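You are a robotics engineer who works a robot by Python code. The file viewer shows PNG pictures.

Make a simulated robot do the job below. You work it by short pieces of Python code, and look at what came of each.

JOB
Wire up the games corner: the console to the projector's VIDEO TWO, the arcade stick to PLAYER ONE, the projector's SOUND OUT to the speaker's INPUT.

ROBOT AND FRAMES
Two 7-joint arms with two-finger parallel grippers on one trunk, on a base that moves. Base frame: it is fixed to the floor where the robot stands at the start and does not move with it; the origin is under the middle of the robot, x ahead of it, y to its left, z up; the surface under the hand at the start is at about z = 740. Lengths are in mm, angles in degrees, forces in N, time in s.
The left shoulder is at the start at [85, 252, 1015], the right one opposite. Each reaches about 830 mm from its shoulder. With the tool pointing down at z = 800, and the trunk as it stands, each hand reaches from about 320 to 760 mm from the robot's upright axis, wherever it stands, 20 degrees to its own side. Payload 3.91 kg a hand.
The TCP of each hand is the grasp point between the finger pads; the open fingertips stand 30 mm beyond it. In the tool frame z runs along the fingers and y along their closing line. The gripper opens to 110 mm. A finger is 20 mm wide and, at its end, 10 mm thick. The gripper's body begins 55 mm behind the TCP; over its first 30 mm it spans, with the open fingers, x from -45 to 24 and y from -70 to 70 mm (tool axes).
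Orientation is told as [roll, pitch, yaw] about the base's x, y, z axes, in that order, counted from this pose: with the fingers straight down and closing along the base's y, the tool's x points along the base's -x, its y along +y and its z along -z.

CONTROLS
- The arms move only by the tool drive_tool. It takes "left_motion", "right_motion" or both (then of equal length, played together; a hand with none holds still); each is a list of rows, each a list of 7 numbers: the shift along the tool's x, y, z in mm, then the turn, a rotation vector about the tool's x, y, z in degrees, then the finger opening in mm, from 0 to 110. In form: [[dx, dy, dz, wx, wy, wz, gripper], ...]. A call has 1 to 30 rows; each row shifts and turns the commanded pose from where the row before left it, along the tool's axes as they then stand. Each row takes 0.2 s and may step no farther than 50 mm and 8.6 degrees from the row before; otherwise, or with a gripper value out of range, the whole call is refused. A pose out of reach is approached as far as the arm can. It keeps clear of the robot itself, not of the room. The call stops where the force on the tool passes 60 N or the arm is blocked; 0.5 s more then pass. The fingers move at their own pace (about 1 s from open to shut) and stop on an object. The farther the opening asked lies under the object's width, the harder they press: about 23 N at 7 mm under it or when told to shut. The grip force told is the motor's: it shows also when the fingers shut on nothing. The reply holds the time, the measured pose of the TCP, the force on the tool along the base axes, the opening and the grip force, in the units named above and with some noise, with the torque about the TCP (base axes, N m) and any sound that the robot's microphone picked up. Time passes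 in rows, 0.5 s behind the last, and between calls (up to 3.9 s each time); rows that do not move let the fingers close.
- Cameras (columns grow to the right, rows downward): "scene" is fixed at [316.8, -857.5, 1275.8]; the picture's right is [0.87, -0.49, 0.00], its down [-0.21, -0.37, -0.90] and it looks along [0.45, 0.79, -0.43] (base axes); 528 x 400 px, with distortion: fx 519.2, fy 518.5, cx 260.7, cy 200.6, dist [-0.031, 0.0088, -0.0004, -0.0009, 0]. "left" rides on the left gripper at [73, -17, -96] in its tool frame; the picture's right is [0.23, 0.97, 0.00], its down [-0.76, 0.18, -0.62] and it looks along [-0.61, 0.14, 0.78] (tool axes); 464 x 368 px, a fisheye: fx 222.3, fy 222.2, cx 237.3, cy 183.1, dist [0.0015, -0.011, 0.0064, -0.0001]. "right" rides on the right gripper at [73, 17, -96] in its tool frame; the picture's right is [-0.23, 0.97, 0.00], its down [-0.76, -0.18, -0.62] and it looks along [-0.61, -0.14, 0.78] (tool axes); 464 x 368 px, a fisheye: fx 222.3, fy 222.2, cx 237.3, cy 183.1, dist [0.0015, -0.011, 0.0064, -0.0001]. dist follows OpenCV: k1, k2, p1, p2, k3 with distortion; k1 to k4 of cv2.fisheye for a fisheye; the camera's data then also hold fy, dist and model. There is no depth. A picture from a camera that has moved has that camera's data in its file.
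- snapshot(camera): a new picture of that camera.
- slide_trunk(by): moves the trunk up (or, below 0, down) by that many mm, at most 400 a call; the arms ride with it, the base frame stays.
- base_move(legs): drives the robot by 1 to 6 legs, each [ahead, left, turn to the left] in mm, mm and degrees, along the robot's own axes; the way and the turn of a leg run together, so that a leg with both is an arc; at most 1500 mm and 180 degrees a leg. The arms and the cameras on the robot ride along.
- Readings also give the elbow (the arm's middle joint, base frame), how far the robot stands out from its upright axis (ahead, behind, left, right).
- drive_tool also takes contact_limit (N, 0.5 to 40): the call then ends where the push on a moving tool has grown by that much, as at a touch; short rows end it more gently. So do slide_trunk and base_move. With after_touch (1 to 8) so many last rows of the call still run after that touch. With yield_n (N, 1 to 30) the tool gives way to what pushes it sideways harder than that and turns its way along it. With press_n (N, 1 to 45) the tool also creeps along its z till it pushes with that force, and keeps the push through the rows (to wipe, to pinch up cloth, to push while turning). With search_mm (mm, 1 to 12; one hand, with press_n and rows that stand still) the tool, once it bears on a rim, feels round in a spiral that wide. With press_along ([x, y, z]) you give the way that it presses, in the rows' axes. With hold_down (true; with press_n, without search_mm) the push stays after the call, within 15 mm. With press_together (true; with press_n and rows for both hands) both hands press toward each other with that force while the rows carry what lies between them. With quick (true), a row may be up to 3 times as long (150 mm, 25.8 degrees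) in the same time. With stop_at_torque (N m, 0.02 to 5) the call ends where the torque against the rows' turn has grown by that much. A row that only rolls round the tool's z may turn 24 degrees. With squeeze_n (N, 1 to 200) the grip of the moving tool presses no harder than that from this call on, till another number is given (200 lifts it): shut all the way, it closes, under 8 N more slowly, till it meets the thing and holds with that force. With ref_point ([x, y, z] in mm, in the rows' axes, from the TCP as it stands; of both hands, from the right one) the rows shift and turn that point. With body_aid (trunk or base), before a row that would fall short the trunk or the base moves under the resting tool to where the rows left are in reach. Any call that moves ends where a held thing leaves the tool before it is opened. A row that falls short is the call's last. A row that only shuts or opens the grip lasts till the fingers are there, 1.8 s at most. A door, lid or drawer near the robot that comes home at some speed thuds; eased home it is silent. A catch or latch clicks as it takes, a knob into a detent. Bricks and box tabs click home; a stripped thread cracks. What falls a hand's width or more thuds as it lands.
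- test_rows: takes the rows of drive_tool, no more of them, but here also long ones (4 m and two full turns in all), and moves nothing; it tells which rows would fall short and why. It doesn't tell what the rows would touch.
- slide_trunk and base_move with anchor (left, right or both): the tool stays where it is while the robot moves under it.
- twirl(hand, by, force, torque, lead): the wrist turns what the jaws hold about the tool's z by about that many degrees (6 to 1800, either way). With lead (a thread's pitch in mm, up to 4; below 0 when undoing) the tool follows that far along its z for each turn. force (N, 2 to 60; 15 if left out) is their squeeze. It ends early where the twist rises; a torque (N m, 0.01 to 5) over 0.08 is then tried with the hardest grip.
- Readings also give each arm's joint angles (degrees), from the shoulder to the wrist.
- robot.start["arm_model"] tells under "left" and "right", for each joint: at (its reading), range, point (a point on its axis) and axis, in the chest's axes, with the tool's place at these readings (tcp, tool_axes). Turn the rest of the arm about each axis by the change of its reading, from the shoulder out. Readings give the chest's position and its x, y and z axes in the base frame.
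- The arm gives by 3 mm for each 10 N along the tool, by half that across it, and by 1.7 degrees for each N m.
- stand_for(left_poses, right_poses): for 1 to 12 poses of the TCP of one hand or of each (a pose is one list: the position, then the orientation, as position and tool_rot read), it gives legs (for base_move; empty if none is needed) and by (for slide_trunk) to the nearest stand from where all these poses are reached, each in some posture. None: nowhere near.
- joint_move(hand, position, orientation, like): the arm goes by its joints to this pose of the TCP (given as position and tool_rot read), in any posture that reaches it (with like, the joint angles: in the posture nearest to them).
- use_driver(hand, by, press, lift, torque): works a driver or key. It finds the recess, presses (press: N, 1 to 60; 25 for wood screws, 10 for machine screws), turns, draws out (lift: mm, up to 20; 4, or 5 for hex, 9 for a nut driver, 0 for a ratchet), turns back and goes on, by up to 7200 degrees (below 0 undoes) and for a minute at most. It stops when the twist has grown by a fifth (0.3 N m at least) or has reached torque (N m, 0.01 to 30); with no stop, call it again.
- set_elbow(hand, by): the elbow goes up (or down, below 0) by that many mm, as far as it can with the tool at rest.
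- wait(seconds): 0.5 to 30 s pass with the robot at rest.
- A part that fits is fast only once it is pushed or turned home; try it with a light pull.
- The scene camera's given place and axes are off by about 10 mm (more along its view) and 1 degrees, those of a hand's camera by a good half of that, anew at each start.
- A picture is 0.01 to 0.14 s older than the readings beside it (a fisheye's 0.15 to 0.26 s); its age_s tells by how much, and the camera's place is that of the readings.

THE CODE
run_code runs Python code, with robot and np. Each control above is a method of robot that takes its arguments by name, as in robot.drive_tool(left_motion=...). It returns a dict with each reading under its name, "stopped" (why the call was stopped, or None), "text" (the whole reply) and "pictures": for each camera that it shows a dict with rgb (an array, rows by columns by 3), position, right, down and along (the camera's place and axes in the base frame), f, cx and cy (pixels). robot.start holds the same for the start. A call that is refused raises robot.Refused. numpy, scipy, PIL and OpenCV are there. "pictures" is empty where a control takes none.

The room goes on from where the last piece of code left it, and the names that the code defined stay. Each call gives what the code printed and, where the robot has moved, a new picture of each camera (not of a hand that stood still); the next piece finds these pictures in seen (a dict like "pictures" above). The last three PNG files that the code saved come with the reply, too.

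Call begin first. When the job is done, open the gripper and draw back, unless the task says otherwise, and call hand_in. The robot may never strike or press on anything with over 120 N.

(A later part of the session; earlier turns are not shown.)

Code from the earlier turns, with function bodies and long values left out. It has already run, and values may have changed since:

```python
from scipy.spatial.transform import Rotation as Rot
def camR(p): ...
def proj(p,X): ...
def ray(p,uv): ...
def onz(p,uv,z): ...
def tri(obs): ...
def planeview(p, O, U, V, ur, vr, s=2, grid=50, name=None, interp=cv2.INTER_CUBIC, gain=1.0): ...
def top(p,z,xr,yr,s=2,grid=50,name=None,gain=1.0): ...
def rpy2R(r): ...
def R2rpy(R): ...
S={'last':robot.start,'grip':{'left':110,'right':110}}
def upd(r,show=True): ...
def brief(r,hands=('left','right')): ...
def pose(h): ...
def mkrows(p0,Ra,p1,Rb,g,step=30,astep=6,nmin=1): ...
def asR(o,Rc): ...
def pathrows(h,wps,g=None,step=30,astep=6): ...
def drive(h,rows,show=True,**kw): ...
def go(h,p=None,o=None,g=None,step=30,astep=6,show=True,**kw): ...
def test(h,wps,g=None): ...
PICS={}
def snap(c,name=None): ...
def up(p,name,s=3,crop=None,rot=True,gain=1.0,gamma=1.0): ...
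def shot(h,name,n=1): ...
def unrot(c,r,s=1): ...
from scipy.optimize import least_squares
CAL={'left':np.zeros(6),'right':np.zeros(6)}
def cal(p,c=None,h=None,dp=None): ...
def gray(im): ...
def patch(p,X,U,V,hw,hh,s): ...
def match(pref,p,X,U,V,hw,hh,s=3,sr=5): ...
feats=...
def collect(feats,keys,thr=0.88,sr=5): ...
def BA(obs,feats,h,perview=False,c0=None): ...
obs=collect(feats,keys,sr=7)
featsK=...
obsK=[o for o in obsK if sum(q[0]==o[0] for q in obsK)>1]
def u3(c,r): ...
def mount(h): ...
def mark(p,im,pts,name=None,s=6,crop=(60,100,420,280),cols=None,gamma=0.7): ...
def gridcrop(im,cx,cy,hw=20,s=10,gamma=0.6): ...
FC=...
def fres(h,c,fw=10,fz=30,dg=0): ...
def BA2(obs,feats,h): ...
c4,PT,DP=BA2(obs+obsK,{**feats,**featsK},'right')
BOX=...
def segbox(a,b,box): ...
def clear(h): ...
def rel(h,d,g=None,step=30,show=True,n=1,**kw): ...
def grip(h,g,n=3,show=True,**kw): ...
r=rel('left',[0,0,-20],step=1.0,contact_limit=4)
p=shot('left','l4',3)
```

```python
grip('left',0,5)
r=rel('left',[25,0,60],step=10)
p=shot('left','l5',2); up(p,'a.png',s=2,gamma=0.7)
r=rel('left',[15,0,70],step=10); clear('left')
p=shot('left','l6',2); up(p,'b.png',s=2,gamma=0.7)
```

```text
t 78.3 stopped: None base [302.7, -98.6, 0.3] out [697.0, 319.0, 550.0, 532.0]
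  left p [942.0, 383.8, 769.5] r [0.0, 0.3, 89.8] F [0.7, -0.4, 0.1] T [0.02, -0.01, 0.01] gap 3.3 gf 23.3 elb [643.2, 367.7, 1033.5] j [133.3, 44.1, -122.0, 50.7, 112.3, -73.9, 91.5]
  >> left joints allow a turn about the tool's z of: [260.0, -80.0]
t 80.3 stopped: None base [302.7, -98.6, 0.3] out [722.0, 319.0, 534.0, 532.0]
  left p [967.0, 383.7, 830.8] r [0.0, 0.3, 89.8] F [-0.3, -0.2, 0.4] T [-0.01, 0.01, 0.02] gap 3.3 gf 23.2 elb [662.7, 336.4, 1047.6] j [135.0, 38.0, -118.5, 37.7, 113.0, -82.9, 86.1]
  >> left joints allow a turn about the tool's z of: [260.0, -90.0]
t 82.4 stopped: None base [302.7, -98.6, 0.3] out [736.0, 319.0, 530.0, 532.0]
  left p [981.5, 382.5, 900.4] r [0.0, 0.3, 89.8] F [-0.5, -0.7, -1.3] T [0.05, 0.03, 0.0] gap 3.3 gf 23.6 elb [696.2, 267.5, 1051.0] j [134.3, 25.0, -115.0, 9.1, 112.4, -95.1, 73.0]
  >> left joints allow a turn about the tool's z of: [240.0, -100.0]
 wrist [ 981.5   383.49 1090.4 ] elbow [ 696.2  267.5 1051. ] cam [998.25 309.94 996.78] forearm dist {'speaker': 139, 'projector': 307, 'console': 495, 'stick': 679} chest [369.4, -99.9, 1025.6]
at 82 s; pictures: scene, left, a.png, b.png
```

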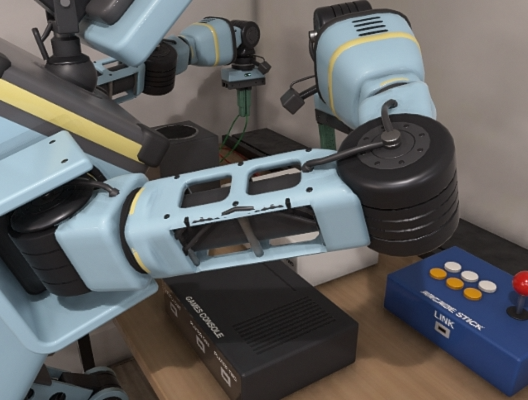

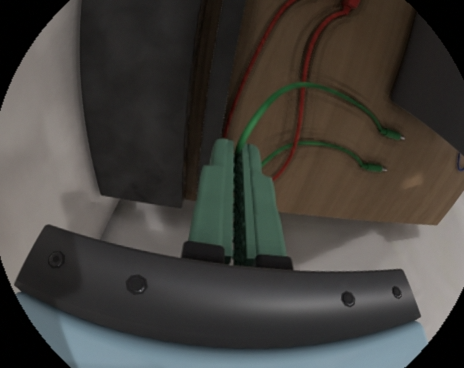

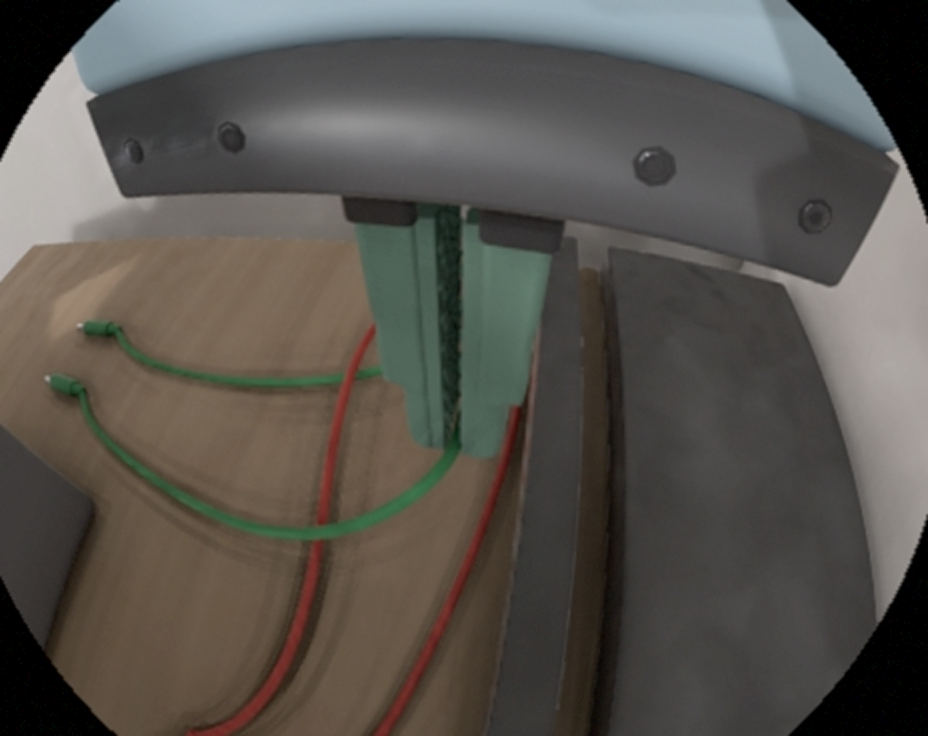

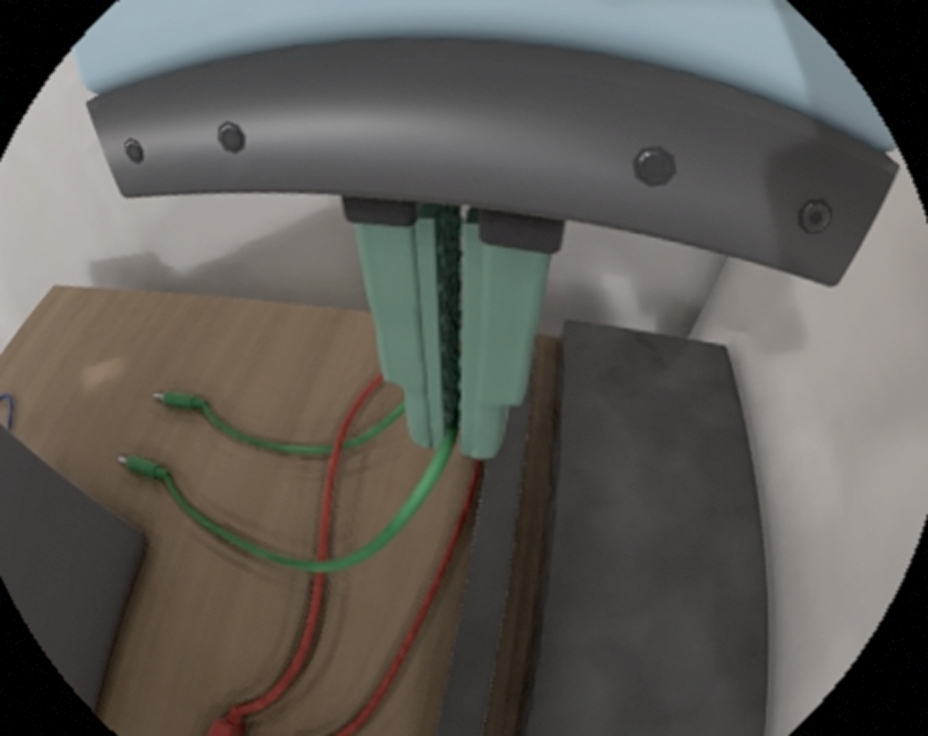

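```python
def Rb(ax,a): return Rot.from_euler(ax,a,degrees=True).as_matrix()
R1=Rb('y',-30)@rpy2R([0,0,90])
test('left',[([985,384,970],R1),([985,384,1080],R1)])
r=go('left',[985,384,970],R1,step=8,astep=4); clear('left')
p=shot('left','l7',2); up(p,'a.png',s=2,gamma=0.7)
r=go('left',[985,384,1020],R1,step=6,astep=4); clear('left')
p=shot('left','l8',2); up(p,'b.png',s=2,gamma=0.7)
```

```text
every row is in reach
t 84.8 stopped: None base [302.7, -98.6, 0.3] out [710.0, 319.0, 578.0, 532.0]
  left p [985.7, 384.4, 969.9] r [-29.8, -0.2, 90.5] F [-0.9, -0.6, 0.6] T [-0.01, -0.01, -0.01] gap 3.3 gf 23.1 elb [582.0, 407.2, 1099.7] j [152.0, 54.3, -113.7, 66.8, 98.7, -65.5, 101.4]
  >> left joints allow a turn about the tool's z of: [270.0, -70.0]
 wrist [ 891.28  383.   1134.77] elbow [ 582.   407.2 1099.7] cam [ 953.38  310.8  1061.4 ] forearm dist {'speaker': 210, 'projector': 444, 'console': 639, 'stick': 800} chest [369.6, -99.8, 1025.5]
t 87.6 stopped: None base [302.7, -98.6, 0.3] out [709.0, 319.0, 569.0, 532.0]
  left p [984.8, 383.3, 1018.4] r [-30.3, -0.1, 89.9] F [0.0, 0.2, 0.0] T [-0.01, -0.01, 0.01] gap 3.3 gf 23.0 elb [590.8, 396.7, 1114.1] j [154.7, 52.1, -110.5, 62.2, 99.8, -71.3, 98.3]
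  >> left joints allow a turn about the tool's z of: [270.0, -70.0]
 wrist [ 888.94  383.18 1182.44] elbow [ 590.8  396.7 1114.1] cam [ 950.92  310.2  1109.74] forearm dist {'speaker': 222, 'projector': 457, 'console': 639, 'stick': 816} chest [369.4, -99.9, 1025.6]
at 88 s; pictures: scene, left, a.png, b.png
```

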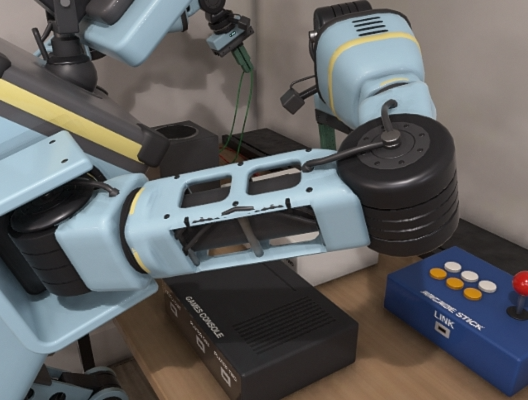

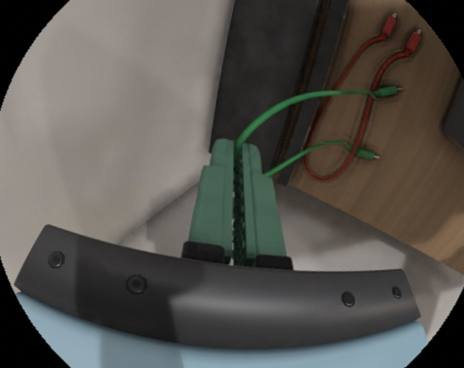

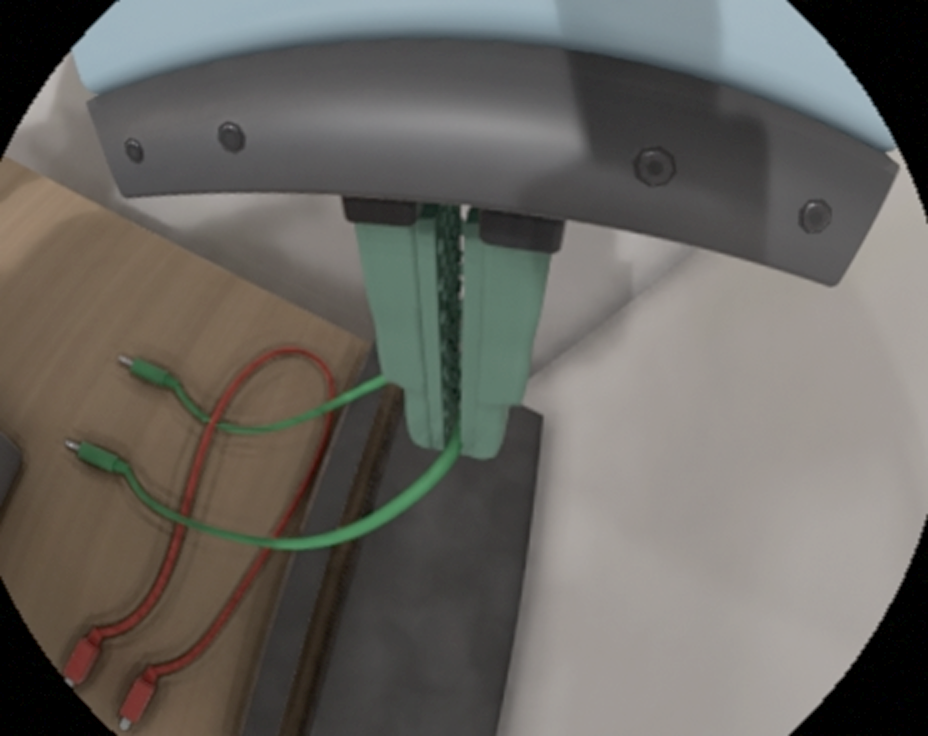

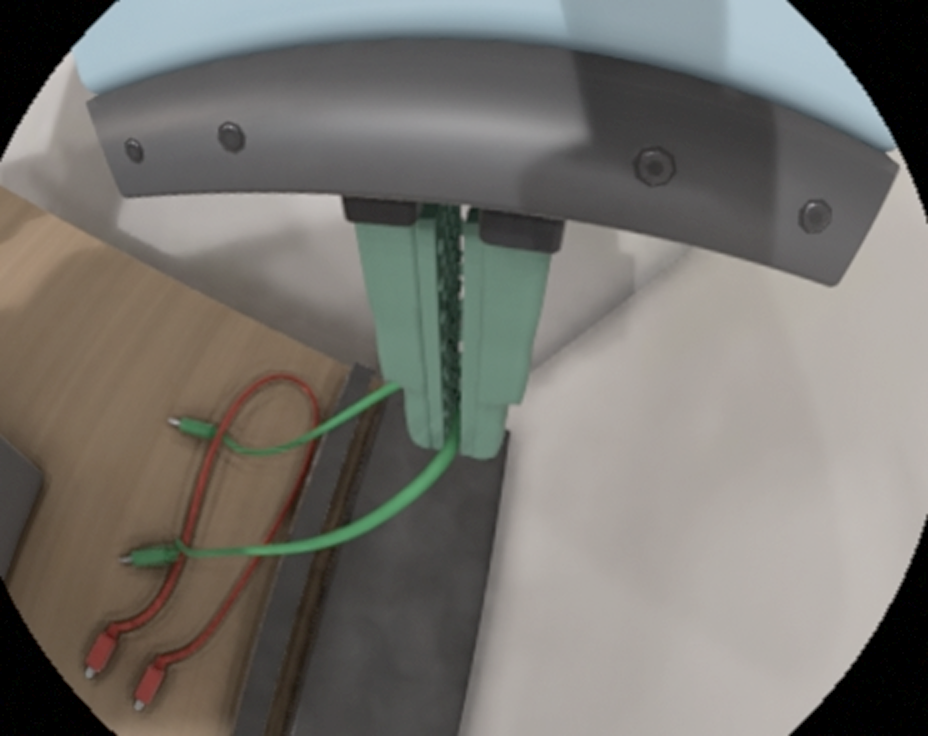

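```python
r=go('left',[985,384,1055],R1,step=5,astep=4)
p=shot('left','l9',2); up(p,'a.png',s=4,crop=(200,0,464,230),gamma=0.7)
r=go('left',[985,384,1100],R1,step=5,astep=4)
p=shot('left','l10',2); up(p,'b.png',s=4,crop=(200,0,464,230),gamma=0.7)
```

```text
t 92.0 stopped: None base [302.7, -98.6, 0.3] out [710.0, 319.0, 559.0, 532.0]
  left p [985.2, 384.6, 1054.8] r [-29.9, 0.4, 89.8] F [0.1, -0.2, -0.8] T [0.03, 0.05, 0.04] gap 3.3 gf 23.0 elb [596.0, 388.2, 1124.6] j [155.8, 49.2, -106.4, 55.9, 99.8, -77.1, 95.6]
  >> left joints allow a turn about the tool's z of: [260.0, -70.0]
t 94.9 stopped: None base [302.7, -98.6, 0.3] out [709.0, 319.0, 546.0, 532.0]
  left p [985.0, 384.4, 1101.4] r [-29.8, -0.2, 89.9] F [0.2, 0.1, 0.7] T [-0.01, 0.0, 0.01] gap 3.3 gf 22.8 elb [607.6, 365.8, 1141.8] j [158.1, 44.5, -104.3, 47.5, 99.7, -82.6, 91.9]
  >> left joints allow a turn about the tool's z of: [260.0, -80.0]
at 95 s; pictures: scene, left, a.png, b.png
```

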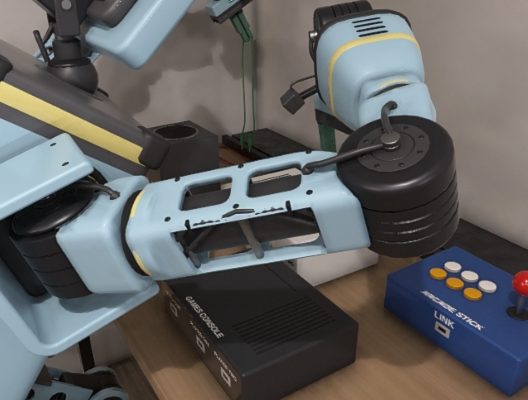

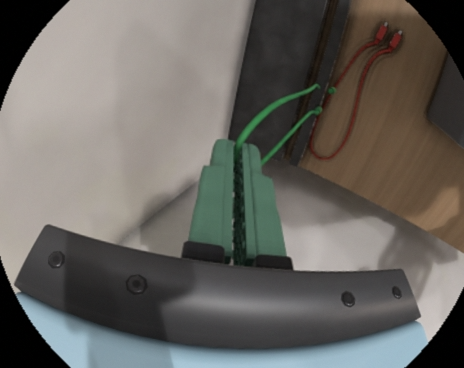

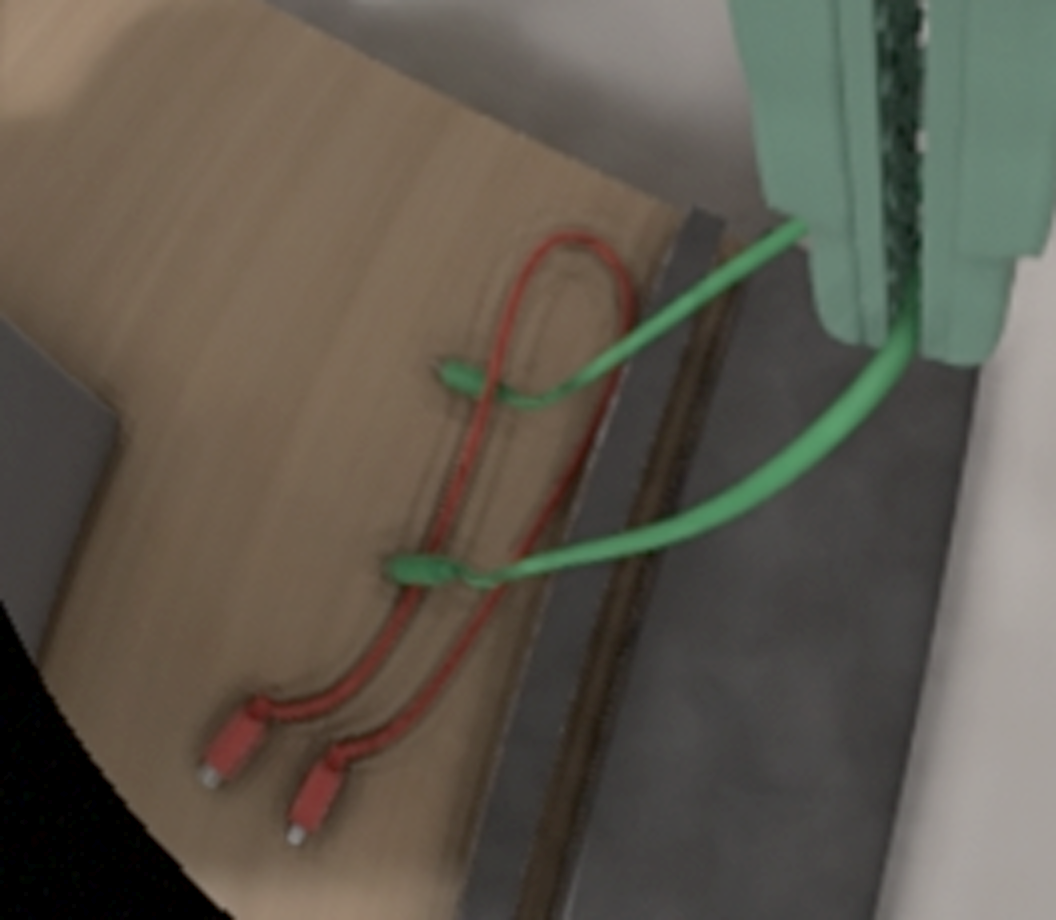

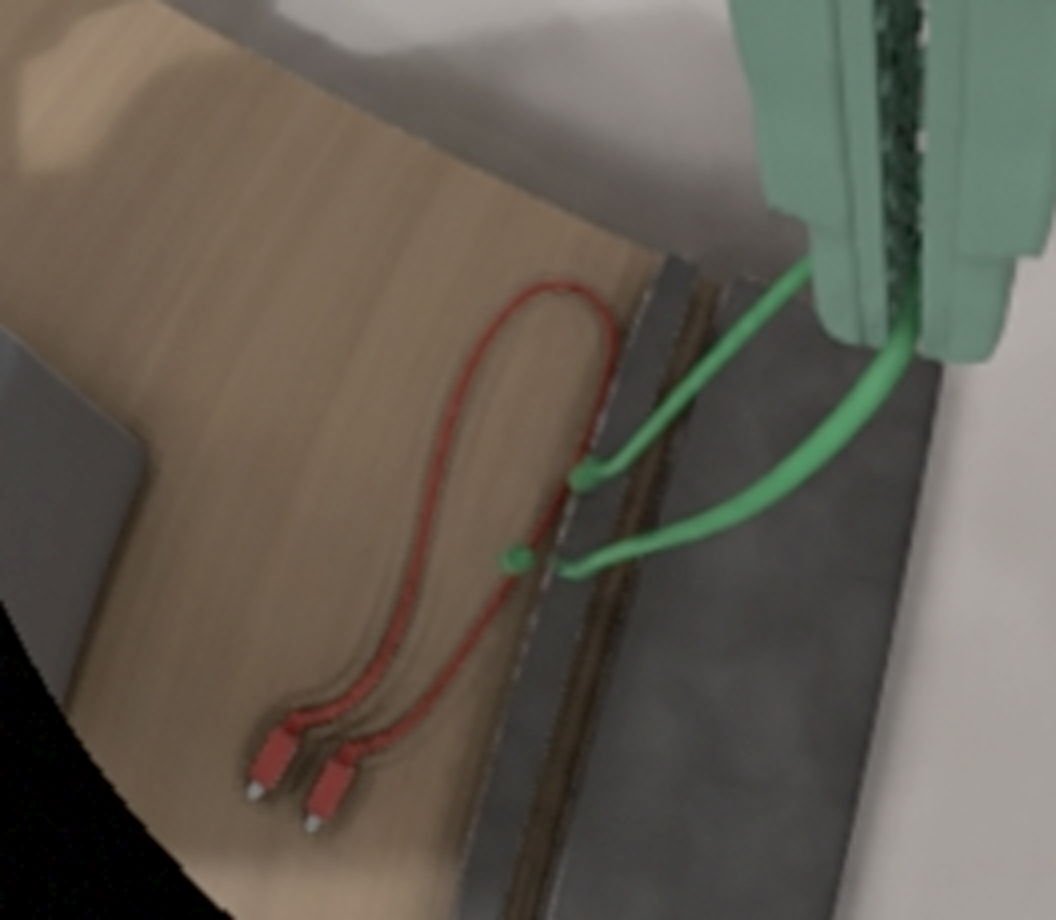

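```python
r=robot.wait(seconds=3); upd(r)
p=shot('left','l11',1); up(p,'a.png',s=6,crop=(230,30,400,180),gamma=0.7)
p=shot('scene','s1',1); up(p,'b.png',s=6,crop=(170,0,320,180),gamma=0.7)
```

```text
t 102.0 stopped: None base [302.7, -98.6, 0.3] out [709.0, 319.0, 546.0, 532.0]
  left p [984.9, 384.4, 1101.3] r [-29.8, -0.2, 89.9] F [0.0, 0.2, -0.2] T [0.01, 0.0, 0.02] gap 3.3 gf 22.8 elb [608.3, 369.7, 1144.5] j [158.1, 44.5, -104.4, 47.6, 99.7, -82.6, 91.9]
  right p [802.0, -301.2, 1000.9] r [0.1, -10.0, -0.1] F [0.1, 0.5, -0.3] T [0.0, -0.01, -0.04] gap 109.9 gf 0.1 elb [633.4, -562.8, 1094.6] j [143.4, 44.3, -81.4, 108.4, -79.7, 101.6, -114.4]
at 103 s; pictures: scene, a.png, b.png
```

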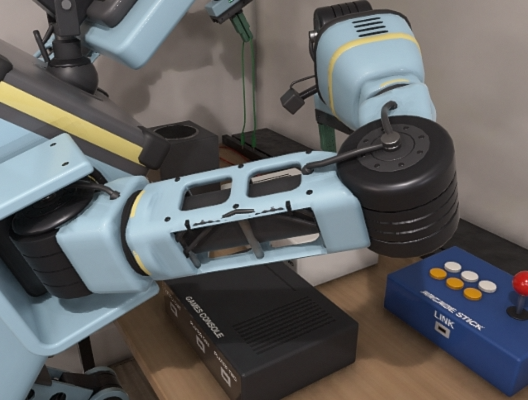

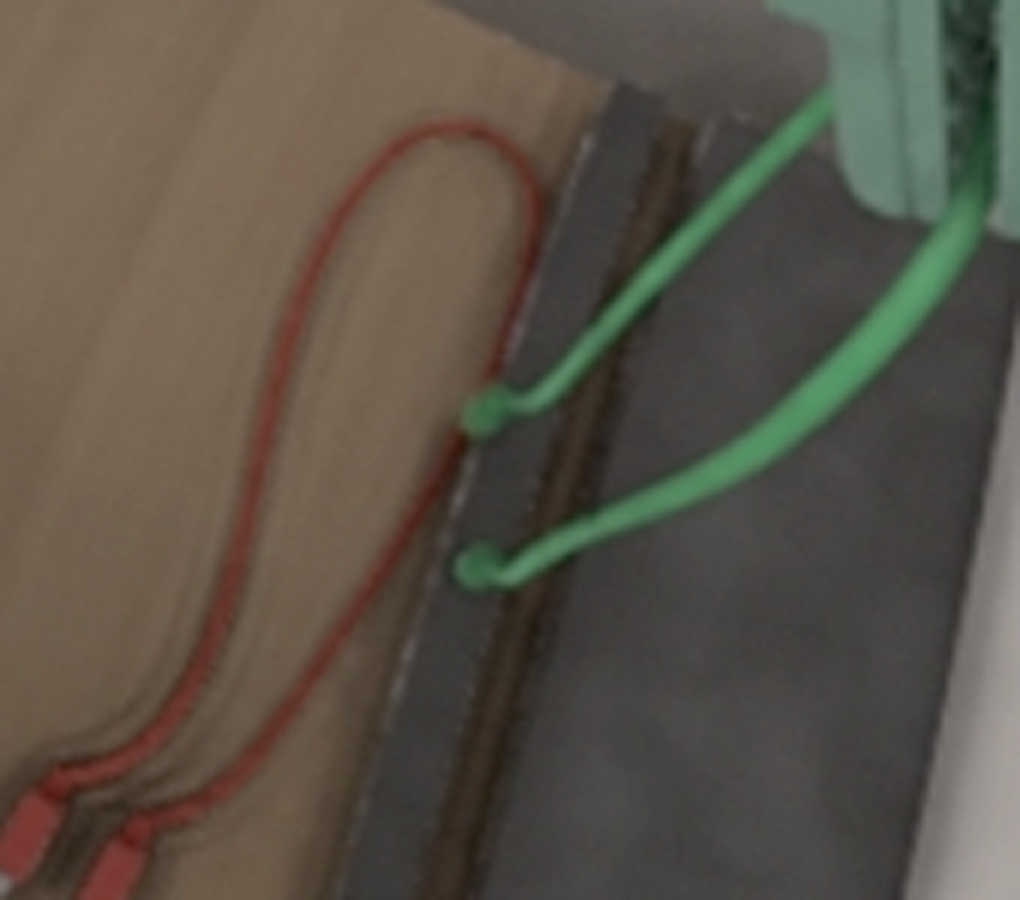

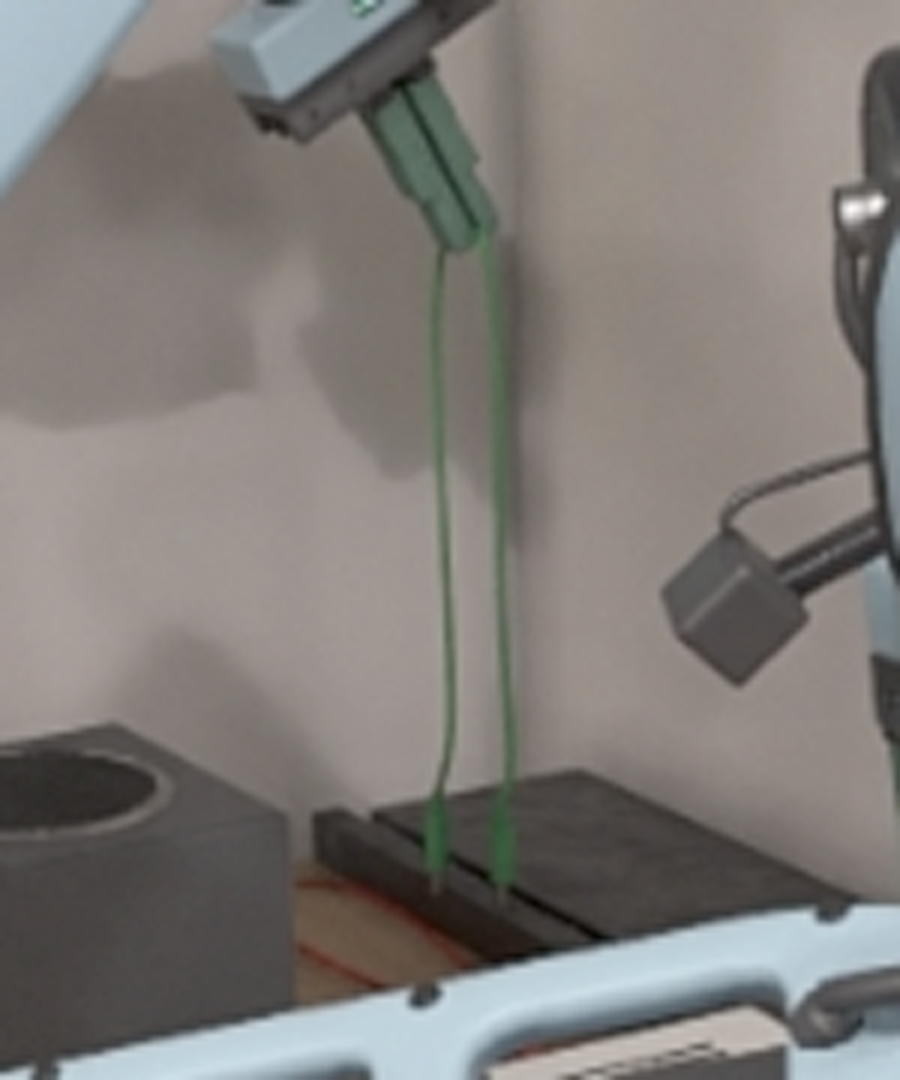

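```python
r=go('left',[965,440,1105],R1,step=10,show=False)
r=robot.base_move(legs=[[-200,0,0]]); upd(r)
R2=rpy2R([0,0,90])
wps=[([765,440,1075],Rb('y',-20)@R2),([625,440,925],Rb('y',-10)@R2),([495,440,778],R2)]
test('left',wps)
r=robot.wait(seconds=3); upd(r,False)
p=shot('scene','s2',1); up(p,'a.png',s=3,crop=(0,0,320,300),gamma=0.7)
```

```text
t 110.2 stopped: None base [102.6, -100.0, 0.1] out [688.0, 320.0, 587.0, 532.0]
  left p [762.9, 439.0, 1104.6] r [-30.2, 0.0, 89.8] F [-0.1, 0.2, -0.4] T [0.0, -0.01, 0.0] gap 3.3 gf 23.0 elb [393.3, 384.7, 1140.1] j [158.2, 48.0, -102.3, 43.0, 98.8, -84.5, 84.3]
  right p [601.3, -301.7, 1000.8] r [0.1, -10.0, -0.1] F [-0.1, -0.7, 0.0] T [0.0, -0.01, 0.03] gap 109.9 gf 0.1 elb [427.8, -559.9, 1094.3] j [143.4, 44.3, -81.4, 108.4, -79.7, 101.6, -114.4]
every row is in reach
at 113 s; pictures: scene, right, left, a.png
```

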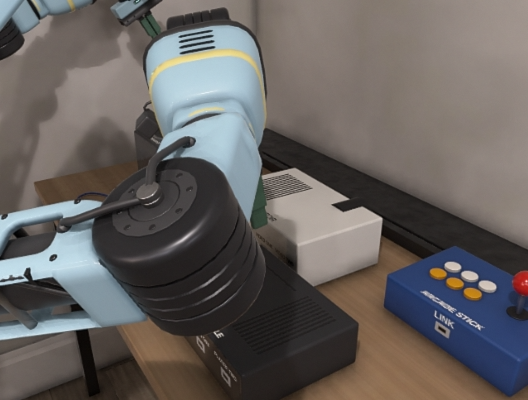

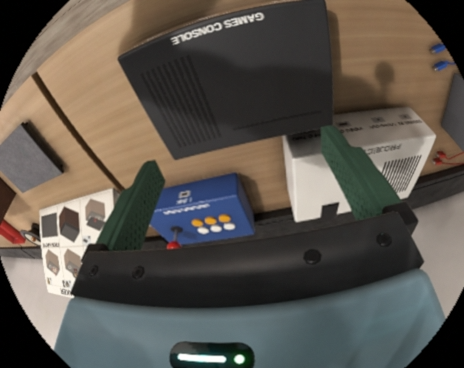

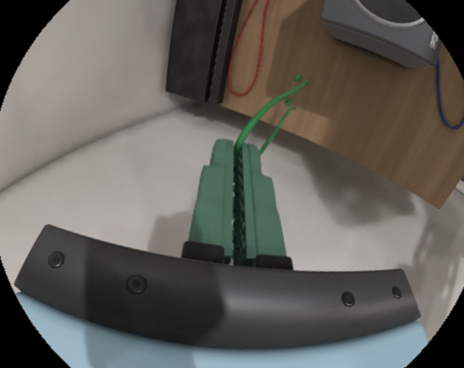

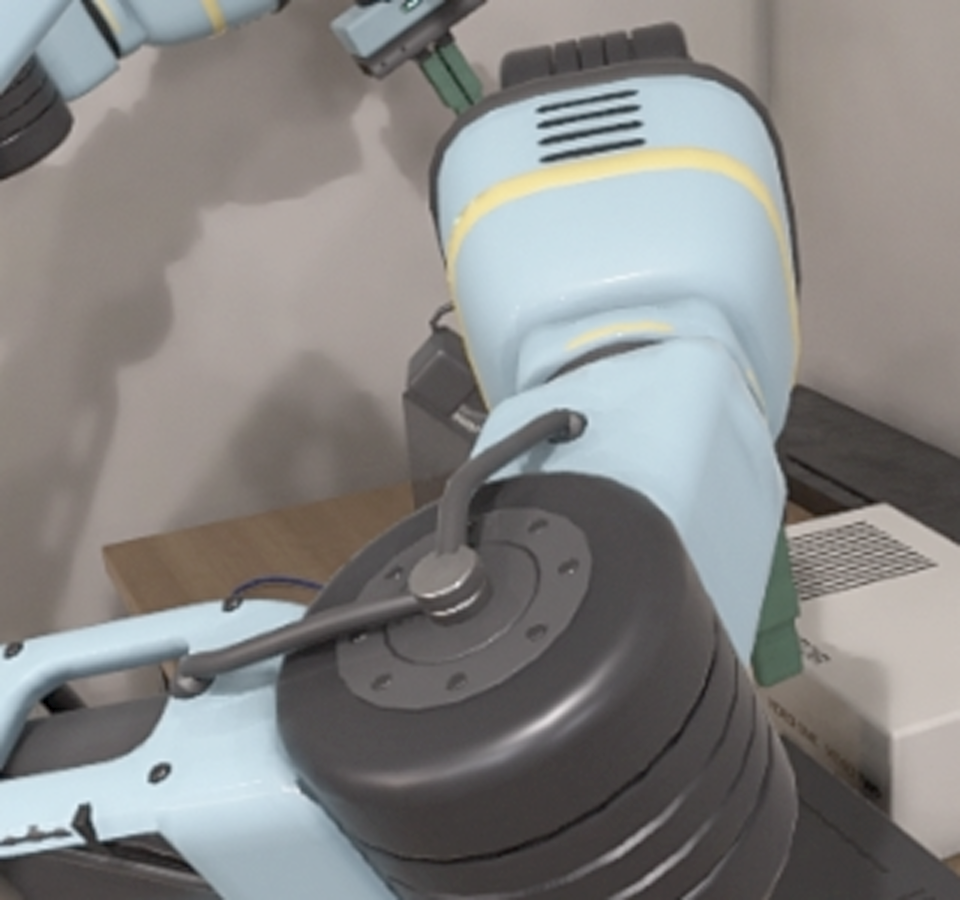

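```python
r=drive('left',pathrows('left',wps[:2],step=10)); clear('left')
p=shot('left','l12',1); up(p,'a.png',s=2,gamma=0.7)
r=go('left',[500,440,790],R2,step=10); clear('left')
p=shot('left','l13',1); up(p,'b.png',s=2,gamma=0.7)
```

```text
t 122.7 stopped: None base [102.1, -100.0, 0.1] out [570.0, 319.0, 628.0, 532.0]
  left p [625.2, 441.0, 924.6] r [-10.0, -0.1, 90.2] F [0.3, 0.7, -0.3] T [0.01, 0.0, 0.0] gap 3.3 gf 22.8 elb [289.0, 470.5, 1048.5] j [149.8, 75.5, -103.2, 86.4, 93.4, -91.1, 100.8]
  >> left joints allow a turn about the tool's z of: [270.0, -70.0]
 wrist [ 592.21  440.56 1111.71] elbow [ 289.   470.5 1048.5] cam [ 625.53  367.83 1021.97] forearm dist {'speaker': 238, 'projector': 500, 'console': 677, 'stick': 883} chest [169.6, -99.5, 1021.8]
t 127.6 stopped: None base [102.1, -100.0, 0.1] out [534.0, 319.0, 645.0, 532.0]
  left p [499.4, 438.9, 791.6] r [0.0, 0.5, 89.9] F [0.3, 0.6, 0.8] T [0.0, 0.02, 0.01] gap 3.3 gf 23.2 elb [193.5, 486.7, 1004.5] j [137.6, 93.6, -106.8, 107.5, 88.3, -86.0, 103.9]
  >> left joints allow a turn about the tool's z of: [270.0, -60.0]
 wrist [499.4  440.56 981.59] elbow [ 193.5  486.7 1004.5] cam [516.27 366.71 888.23] forearm dist {'speaker': 200, 'projector': 483, 'console': 631, 'stick': 881} chest [169.6, -99.5, 1021.8]
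at 128 s; pictures: scene, left, a.png, b.png
```

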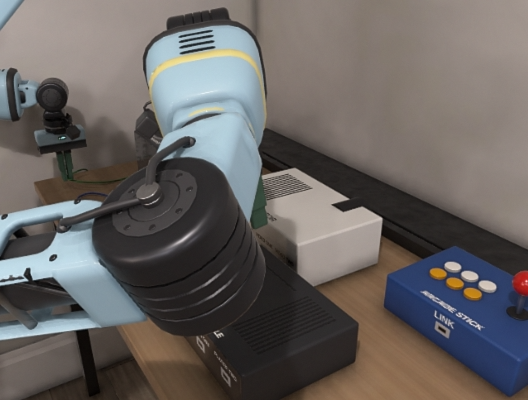

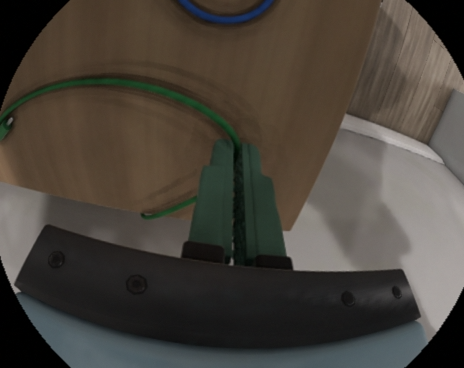

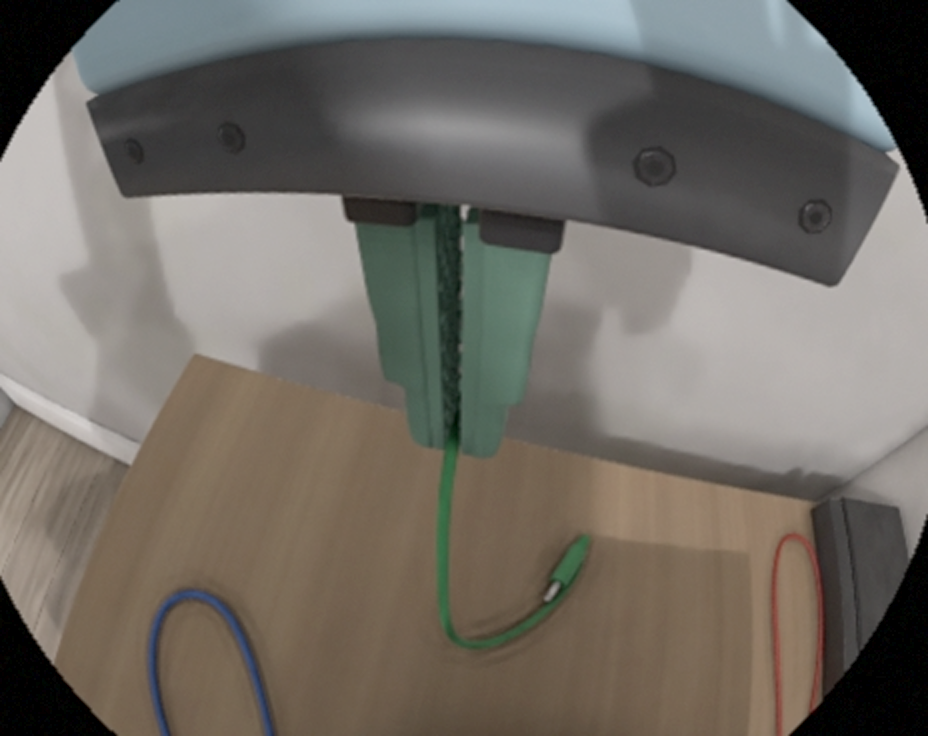

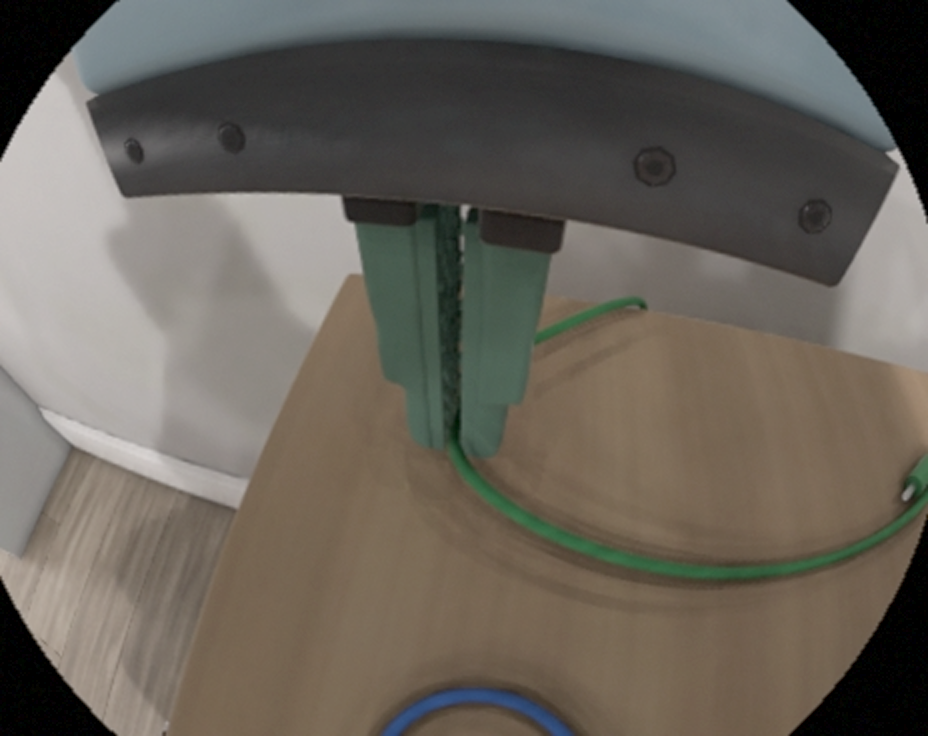

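```python
print(onz(cal(PICS['l13']),unrot(645,305,2),742))
r=go('right',[640,-120,1130],[0,-25,20],show=False); brief(r,('right',))
wps=[([560,465,900],Rb('y',-5)@R2),([590,470,1000],Rb('y',-15)@R2)]
test('left',wps+[([620,460,1110],Rb('y',-25)@R2)])
r=drive('left',pathrows('left',wps,step=10),contact_limit=6); clear('left')
p=shot('left','l14',1); up(p,'a.png',s=2,gamma=0.7)
```

```text
[568.04 530.28 742.  ]
t 131.2 stopped: None base [102.1, -100.0, 0.1] out [581.0, 319.0, 645.0, 382.0]
  right p [639.4, -119.7, 1129.8] r [0.0, -24.6, 19.8] F [0.1, 0.5, 0.2] T [0.0, -0.04, 0.0] gap 109.9 gf 0.1 elb [476.7, -409.4, 1169.7] j [152.6, 15.0, -75.4, 82.5, -84.9, 98.5, -129.1]
  >> right joints allow a turn about the tool's z of: [300.0, -40.0]
every row is in reach
t 141.0 stopped: None base [102.2, -100.0, 0.1] out [581.0, 319.0, 640.0, 382.0]
  left p [591.2, 470.5, 999.4] r [-14.9, -0.3, 90.0] F [-0.1, 0.0, -0.3] T [-0.01, 0.03, -0.01] gap 3.3 gf 22.9 elb [264.5, 476.1, 1046.9] j [147.6, 80.1, -86.1, 86.7, 90.3, -101.4, 96.6]
  >> left joints allow a turn about the tool's z of: [260.0, -70.0]
 wrist [ 542.34  469.54 1183.01] elbow [ 264.5  476.1 1046.9] cam [ 582.94  396.99 1096.16] forearm dist {'speaker': 324, 'projector': 579, 'console': 718, 'stick': 950} chest [168.9, -98.1, 1021.5]
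at 141 s; pictures: scene, right, left, a.png
```

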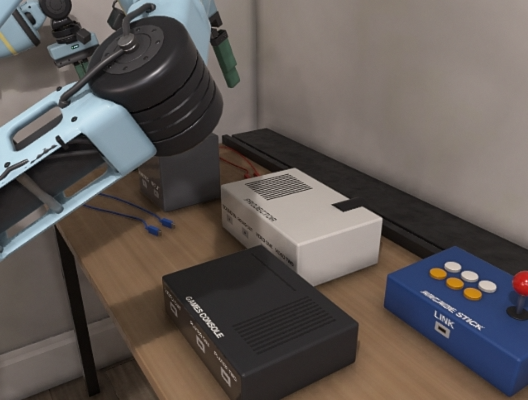

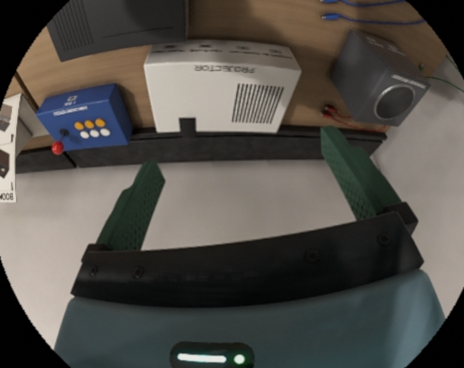

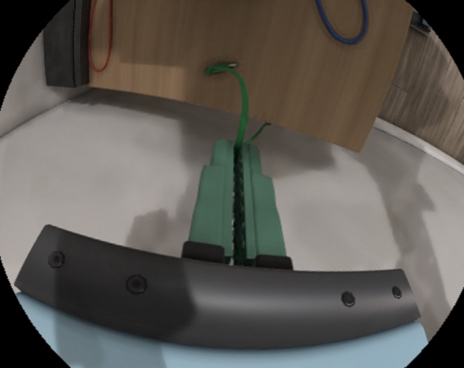

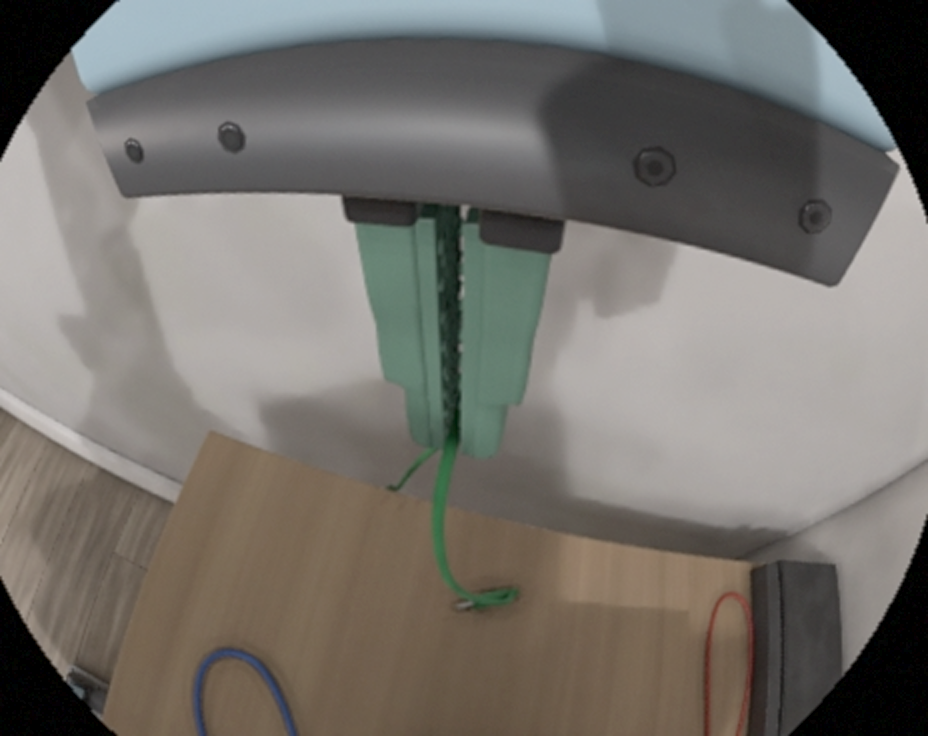

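```python
R3=Rb('y',-30)@R2
wps=[([600,470,1110],R3),([700,420,1110],R3),([815,405,1100],R3)]
test('left',wps)
r=drive('left',pathrows('left',wps[:1],step=8),contact_limit=6)
r=drive('left',pathrows('left',wps[1:],step=8)); clear('left')
r=robot.wait(seconds=10); upd(r,False)
p=shot('left','l15',1); up(p,'a.png',s=2,gamma=0.7)
```

```text
every row is in reach
t 147.1 stopped: None base [102.1, -100.0, 0.1] out [581.0, 319.0, 638.0, 383.0]
  left p [600.2, 470.2, 1110.2] r [-29.8, 0.0, 90.0] F [-0.2, 0.8, -0.2] T [0.04, 0.0, -0.01] gap 3.3 gf 23.0 elb [274.7, 468.2, 1070.6] j [153.6, 76.4, -76.2, 82.3, 88.0, -102.5, 95.7]
  >> left joints allow a turn about the tool's z of: [260.0, -70.0]
t 153.5 stopped: None base [102.1, -100.0, 0.1] out [740.0, 319.0, 549.0, 382.0]
  left p [813.7, 406.5, 1099.7] r [-30.4, -0.1, 90.2] F [-1.4, 0.1, 0.3] T [0.03, 0.01, -0.02] gap 3.3 gf 23.0 elb [457.7, 303.6, 1132.8] j [148.0, 32.1, -75.7, 19.2, 78.0, -87.4, 76.6]
  >> left joints allow a turn about the tool's z of: [240.0, -100.0]
 wrist [ 717.56  405.88 1263.58] elbow [ 457.7  303.6 1132.8] cam [ 780.04  333.22 1190.98] forearm dist {'speaker': 281, 'projector': 480, 'console': 573, 'stick': 826} chest [168.9, -98.2, 1021.5]
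at 164 s; pictures: scene, left, a.png
```

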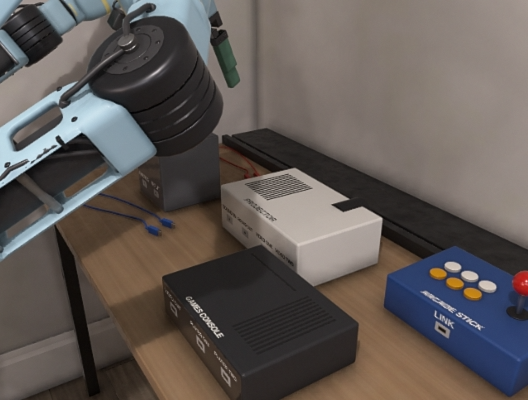

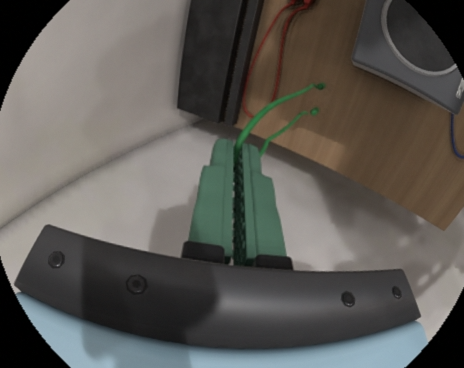

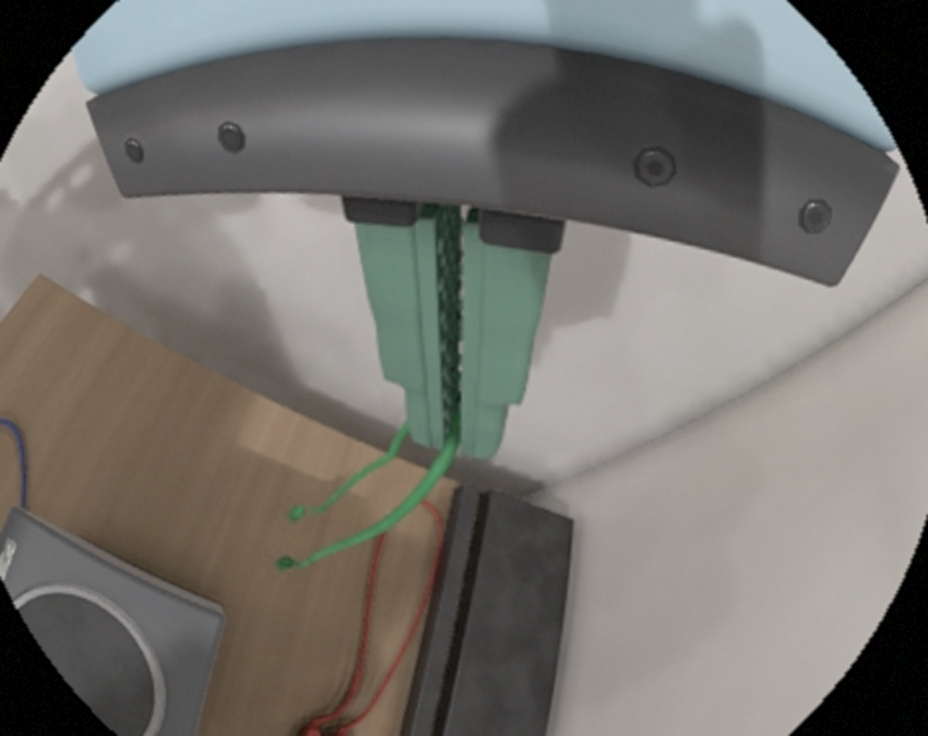

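```python
def gp2tcp(g,R,dz=27): return np.array(g,float)-R[:,2]*dz
def arcwps(x0,y0,phis,L=305,H=345):
    w=[]
    for ph in phis:
        R=Rb('y',-30*(1-ph/90))@R2
        w.append((gp2tcp([x0-H*np.sin(np.radians(ph)),y0,742+L*np.cos(np.radians(ph))],R),R))
    return w
w=[(gp2tcp([822,405,1046],R3),R3)]+arcwps(825,405,[8,16,24,32,40])
r=drive('left',pathrows('left',w,step=10)); clear('left')
p=shot('left','l16',1); up(p,'a.png',s=2,gamma=0.7)
```

```text
t 173.9 stopped: None base [102.1, -100.0, 0.1] out [581.0, 319.0, 635.0, 383.0]
  left p [595.5, 404.7, 1002.5] r [-16.8, 0.3, 90.1] F [0.2, 0.3, -0.3] T [0.03, 0.04, -0.01] gap 3.3 gf 23.6 elb [277.7, 475.5, 1043.1] j [139.4, 78.3, -76.3, 97.0, 91.1, -101.3, 108.9]
  >> left joints allow a turn about the tool's z of: [280.0, -60.0]
 wrist [ 540.58  405.56 1184.39] elbow [ 277.7  475.5 1043.1] cam [ 584.15  332.19 1099.7 ] forearm dist {'speaker': 303, 'projector': 535, 'console': 681, 'stick': 896} chest [168.8, -98.2, 1021.7]
at 174 s; pictures: scene, left, a.png
```

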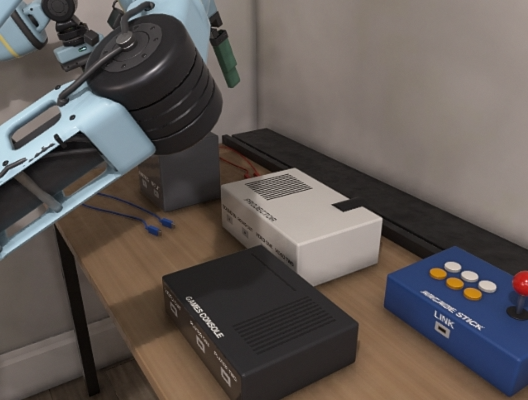

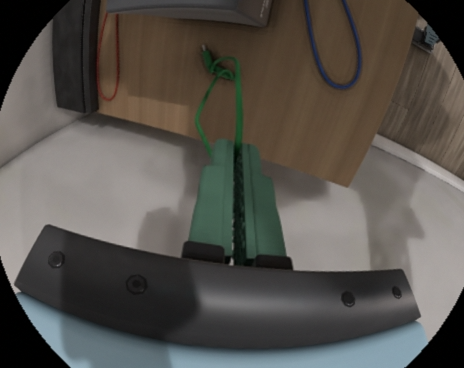

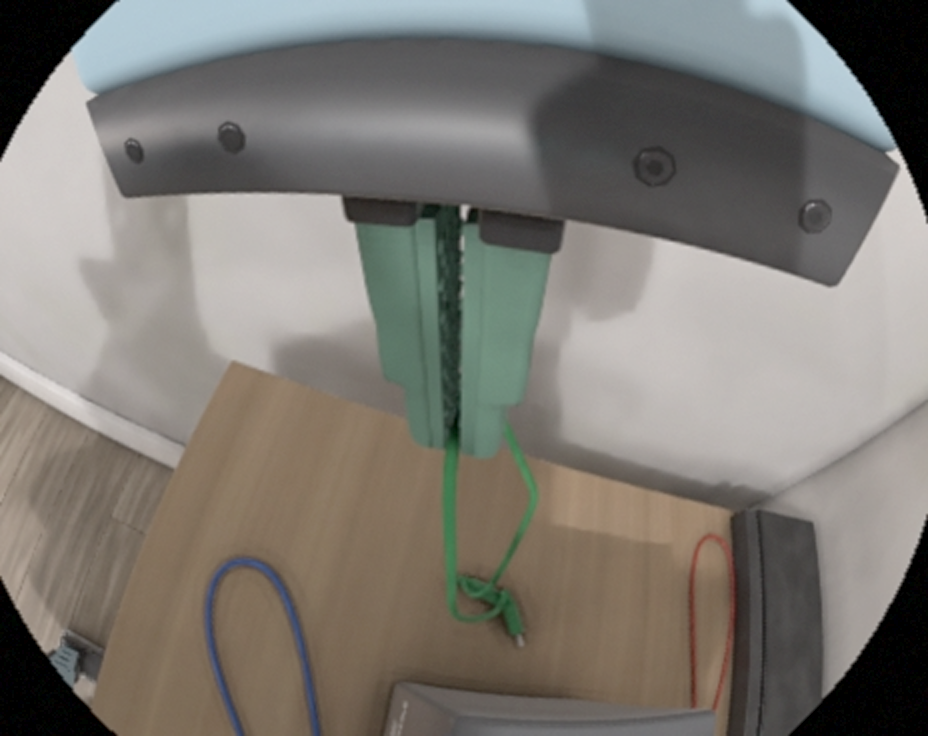

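```python
up(PICS['l16'],'a.png',s=8,crop=(170,20,280,170),gamma=0.7)
Rv=Rb('z',75)@rpy2R([0,-25,0])
test('right',[([540,60,1000],rpy2R([0,-25,45]))])
r=go('right',[540,60,1000],[0,-25,45]); clear('right')
p=shot('right','r6',1); up(p,'b.png',s=3,gamma=0.7)
p=shot('left','l17',1); up(p,'c.png',s=8,crop=(170,20,280,170),gamma=0.7)
```

```text
every row is in reach
t 176.2 stopped: None base [102.1, -100.0, 0.1] out [534.0, 319.0, 635.0, 311.0]
  right p [539.1, 60.9, 1000.5] r [-0.4, -25.2, 45.6] F [0.0, -0.1, -0.2] T [0.0, -0.02, 0.0] gap 109.9 gf 0.0 elb [501.1, -299.2, 1113.4] j [142.8, -3.9, -79.3, 91.5, -92.2, 83.4, -127.3]
  >> right joints allow a turn about the tool's z of: [300.0, -40.0]
 wrist [ 481.55    4.03 1172.41] elbow [ 501.1 -299.2 1113.4] cam [ 451.7    -3.1  1056.17] forearm dist {'speaker': 347, 'projector': 366, 'console': 301, 'stick': 462} chest [168.9, -98.2, 1021.7]
at 176 s; pictures: scene, right, a.png, b.png, c.png
```

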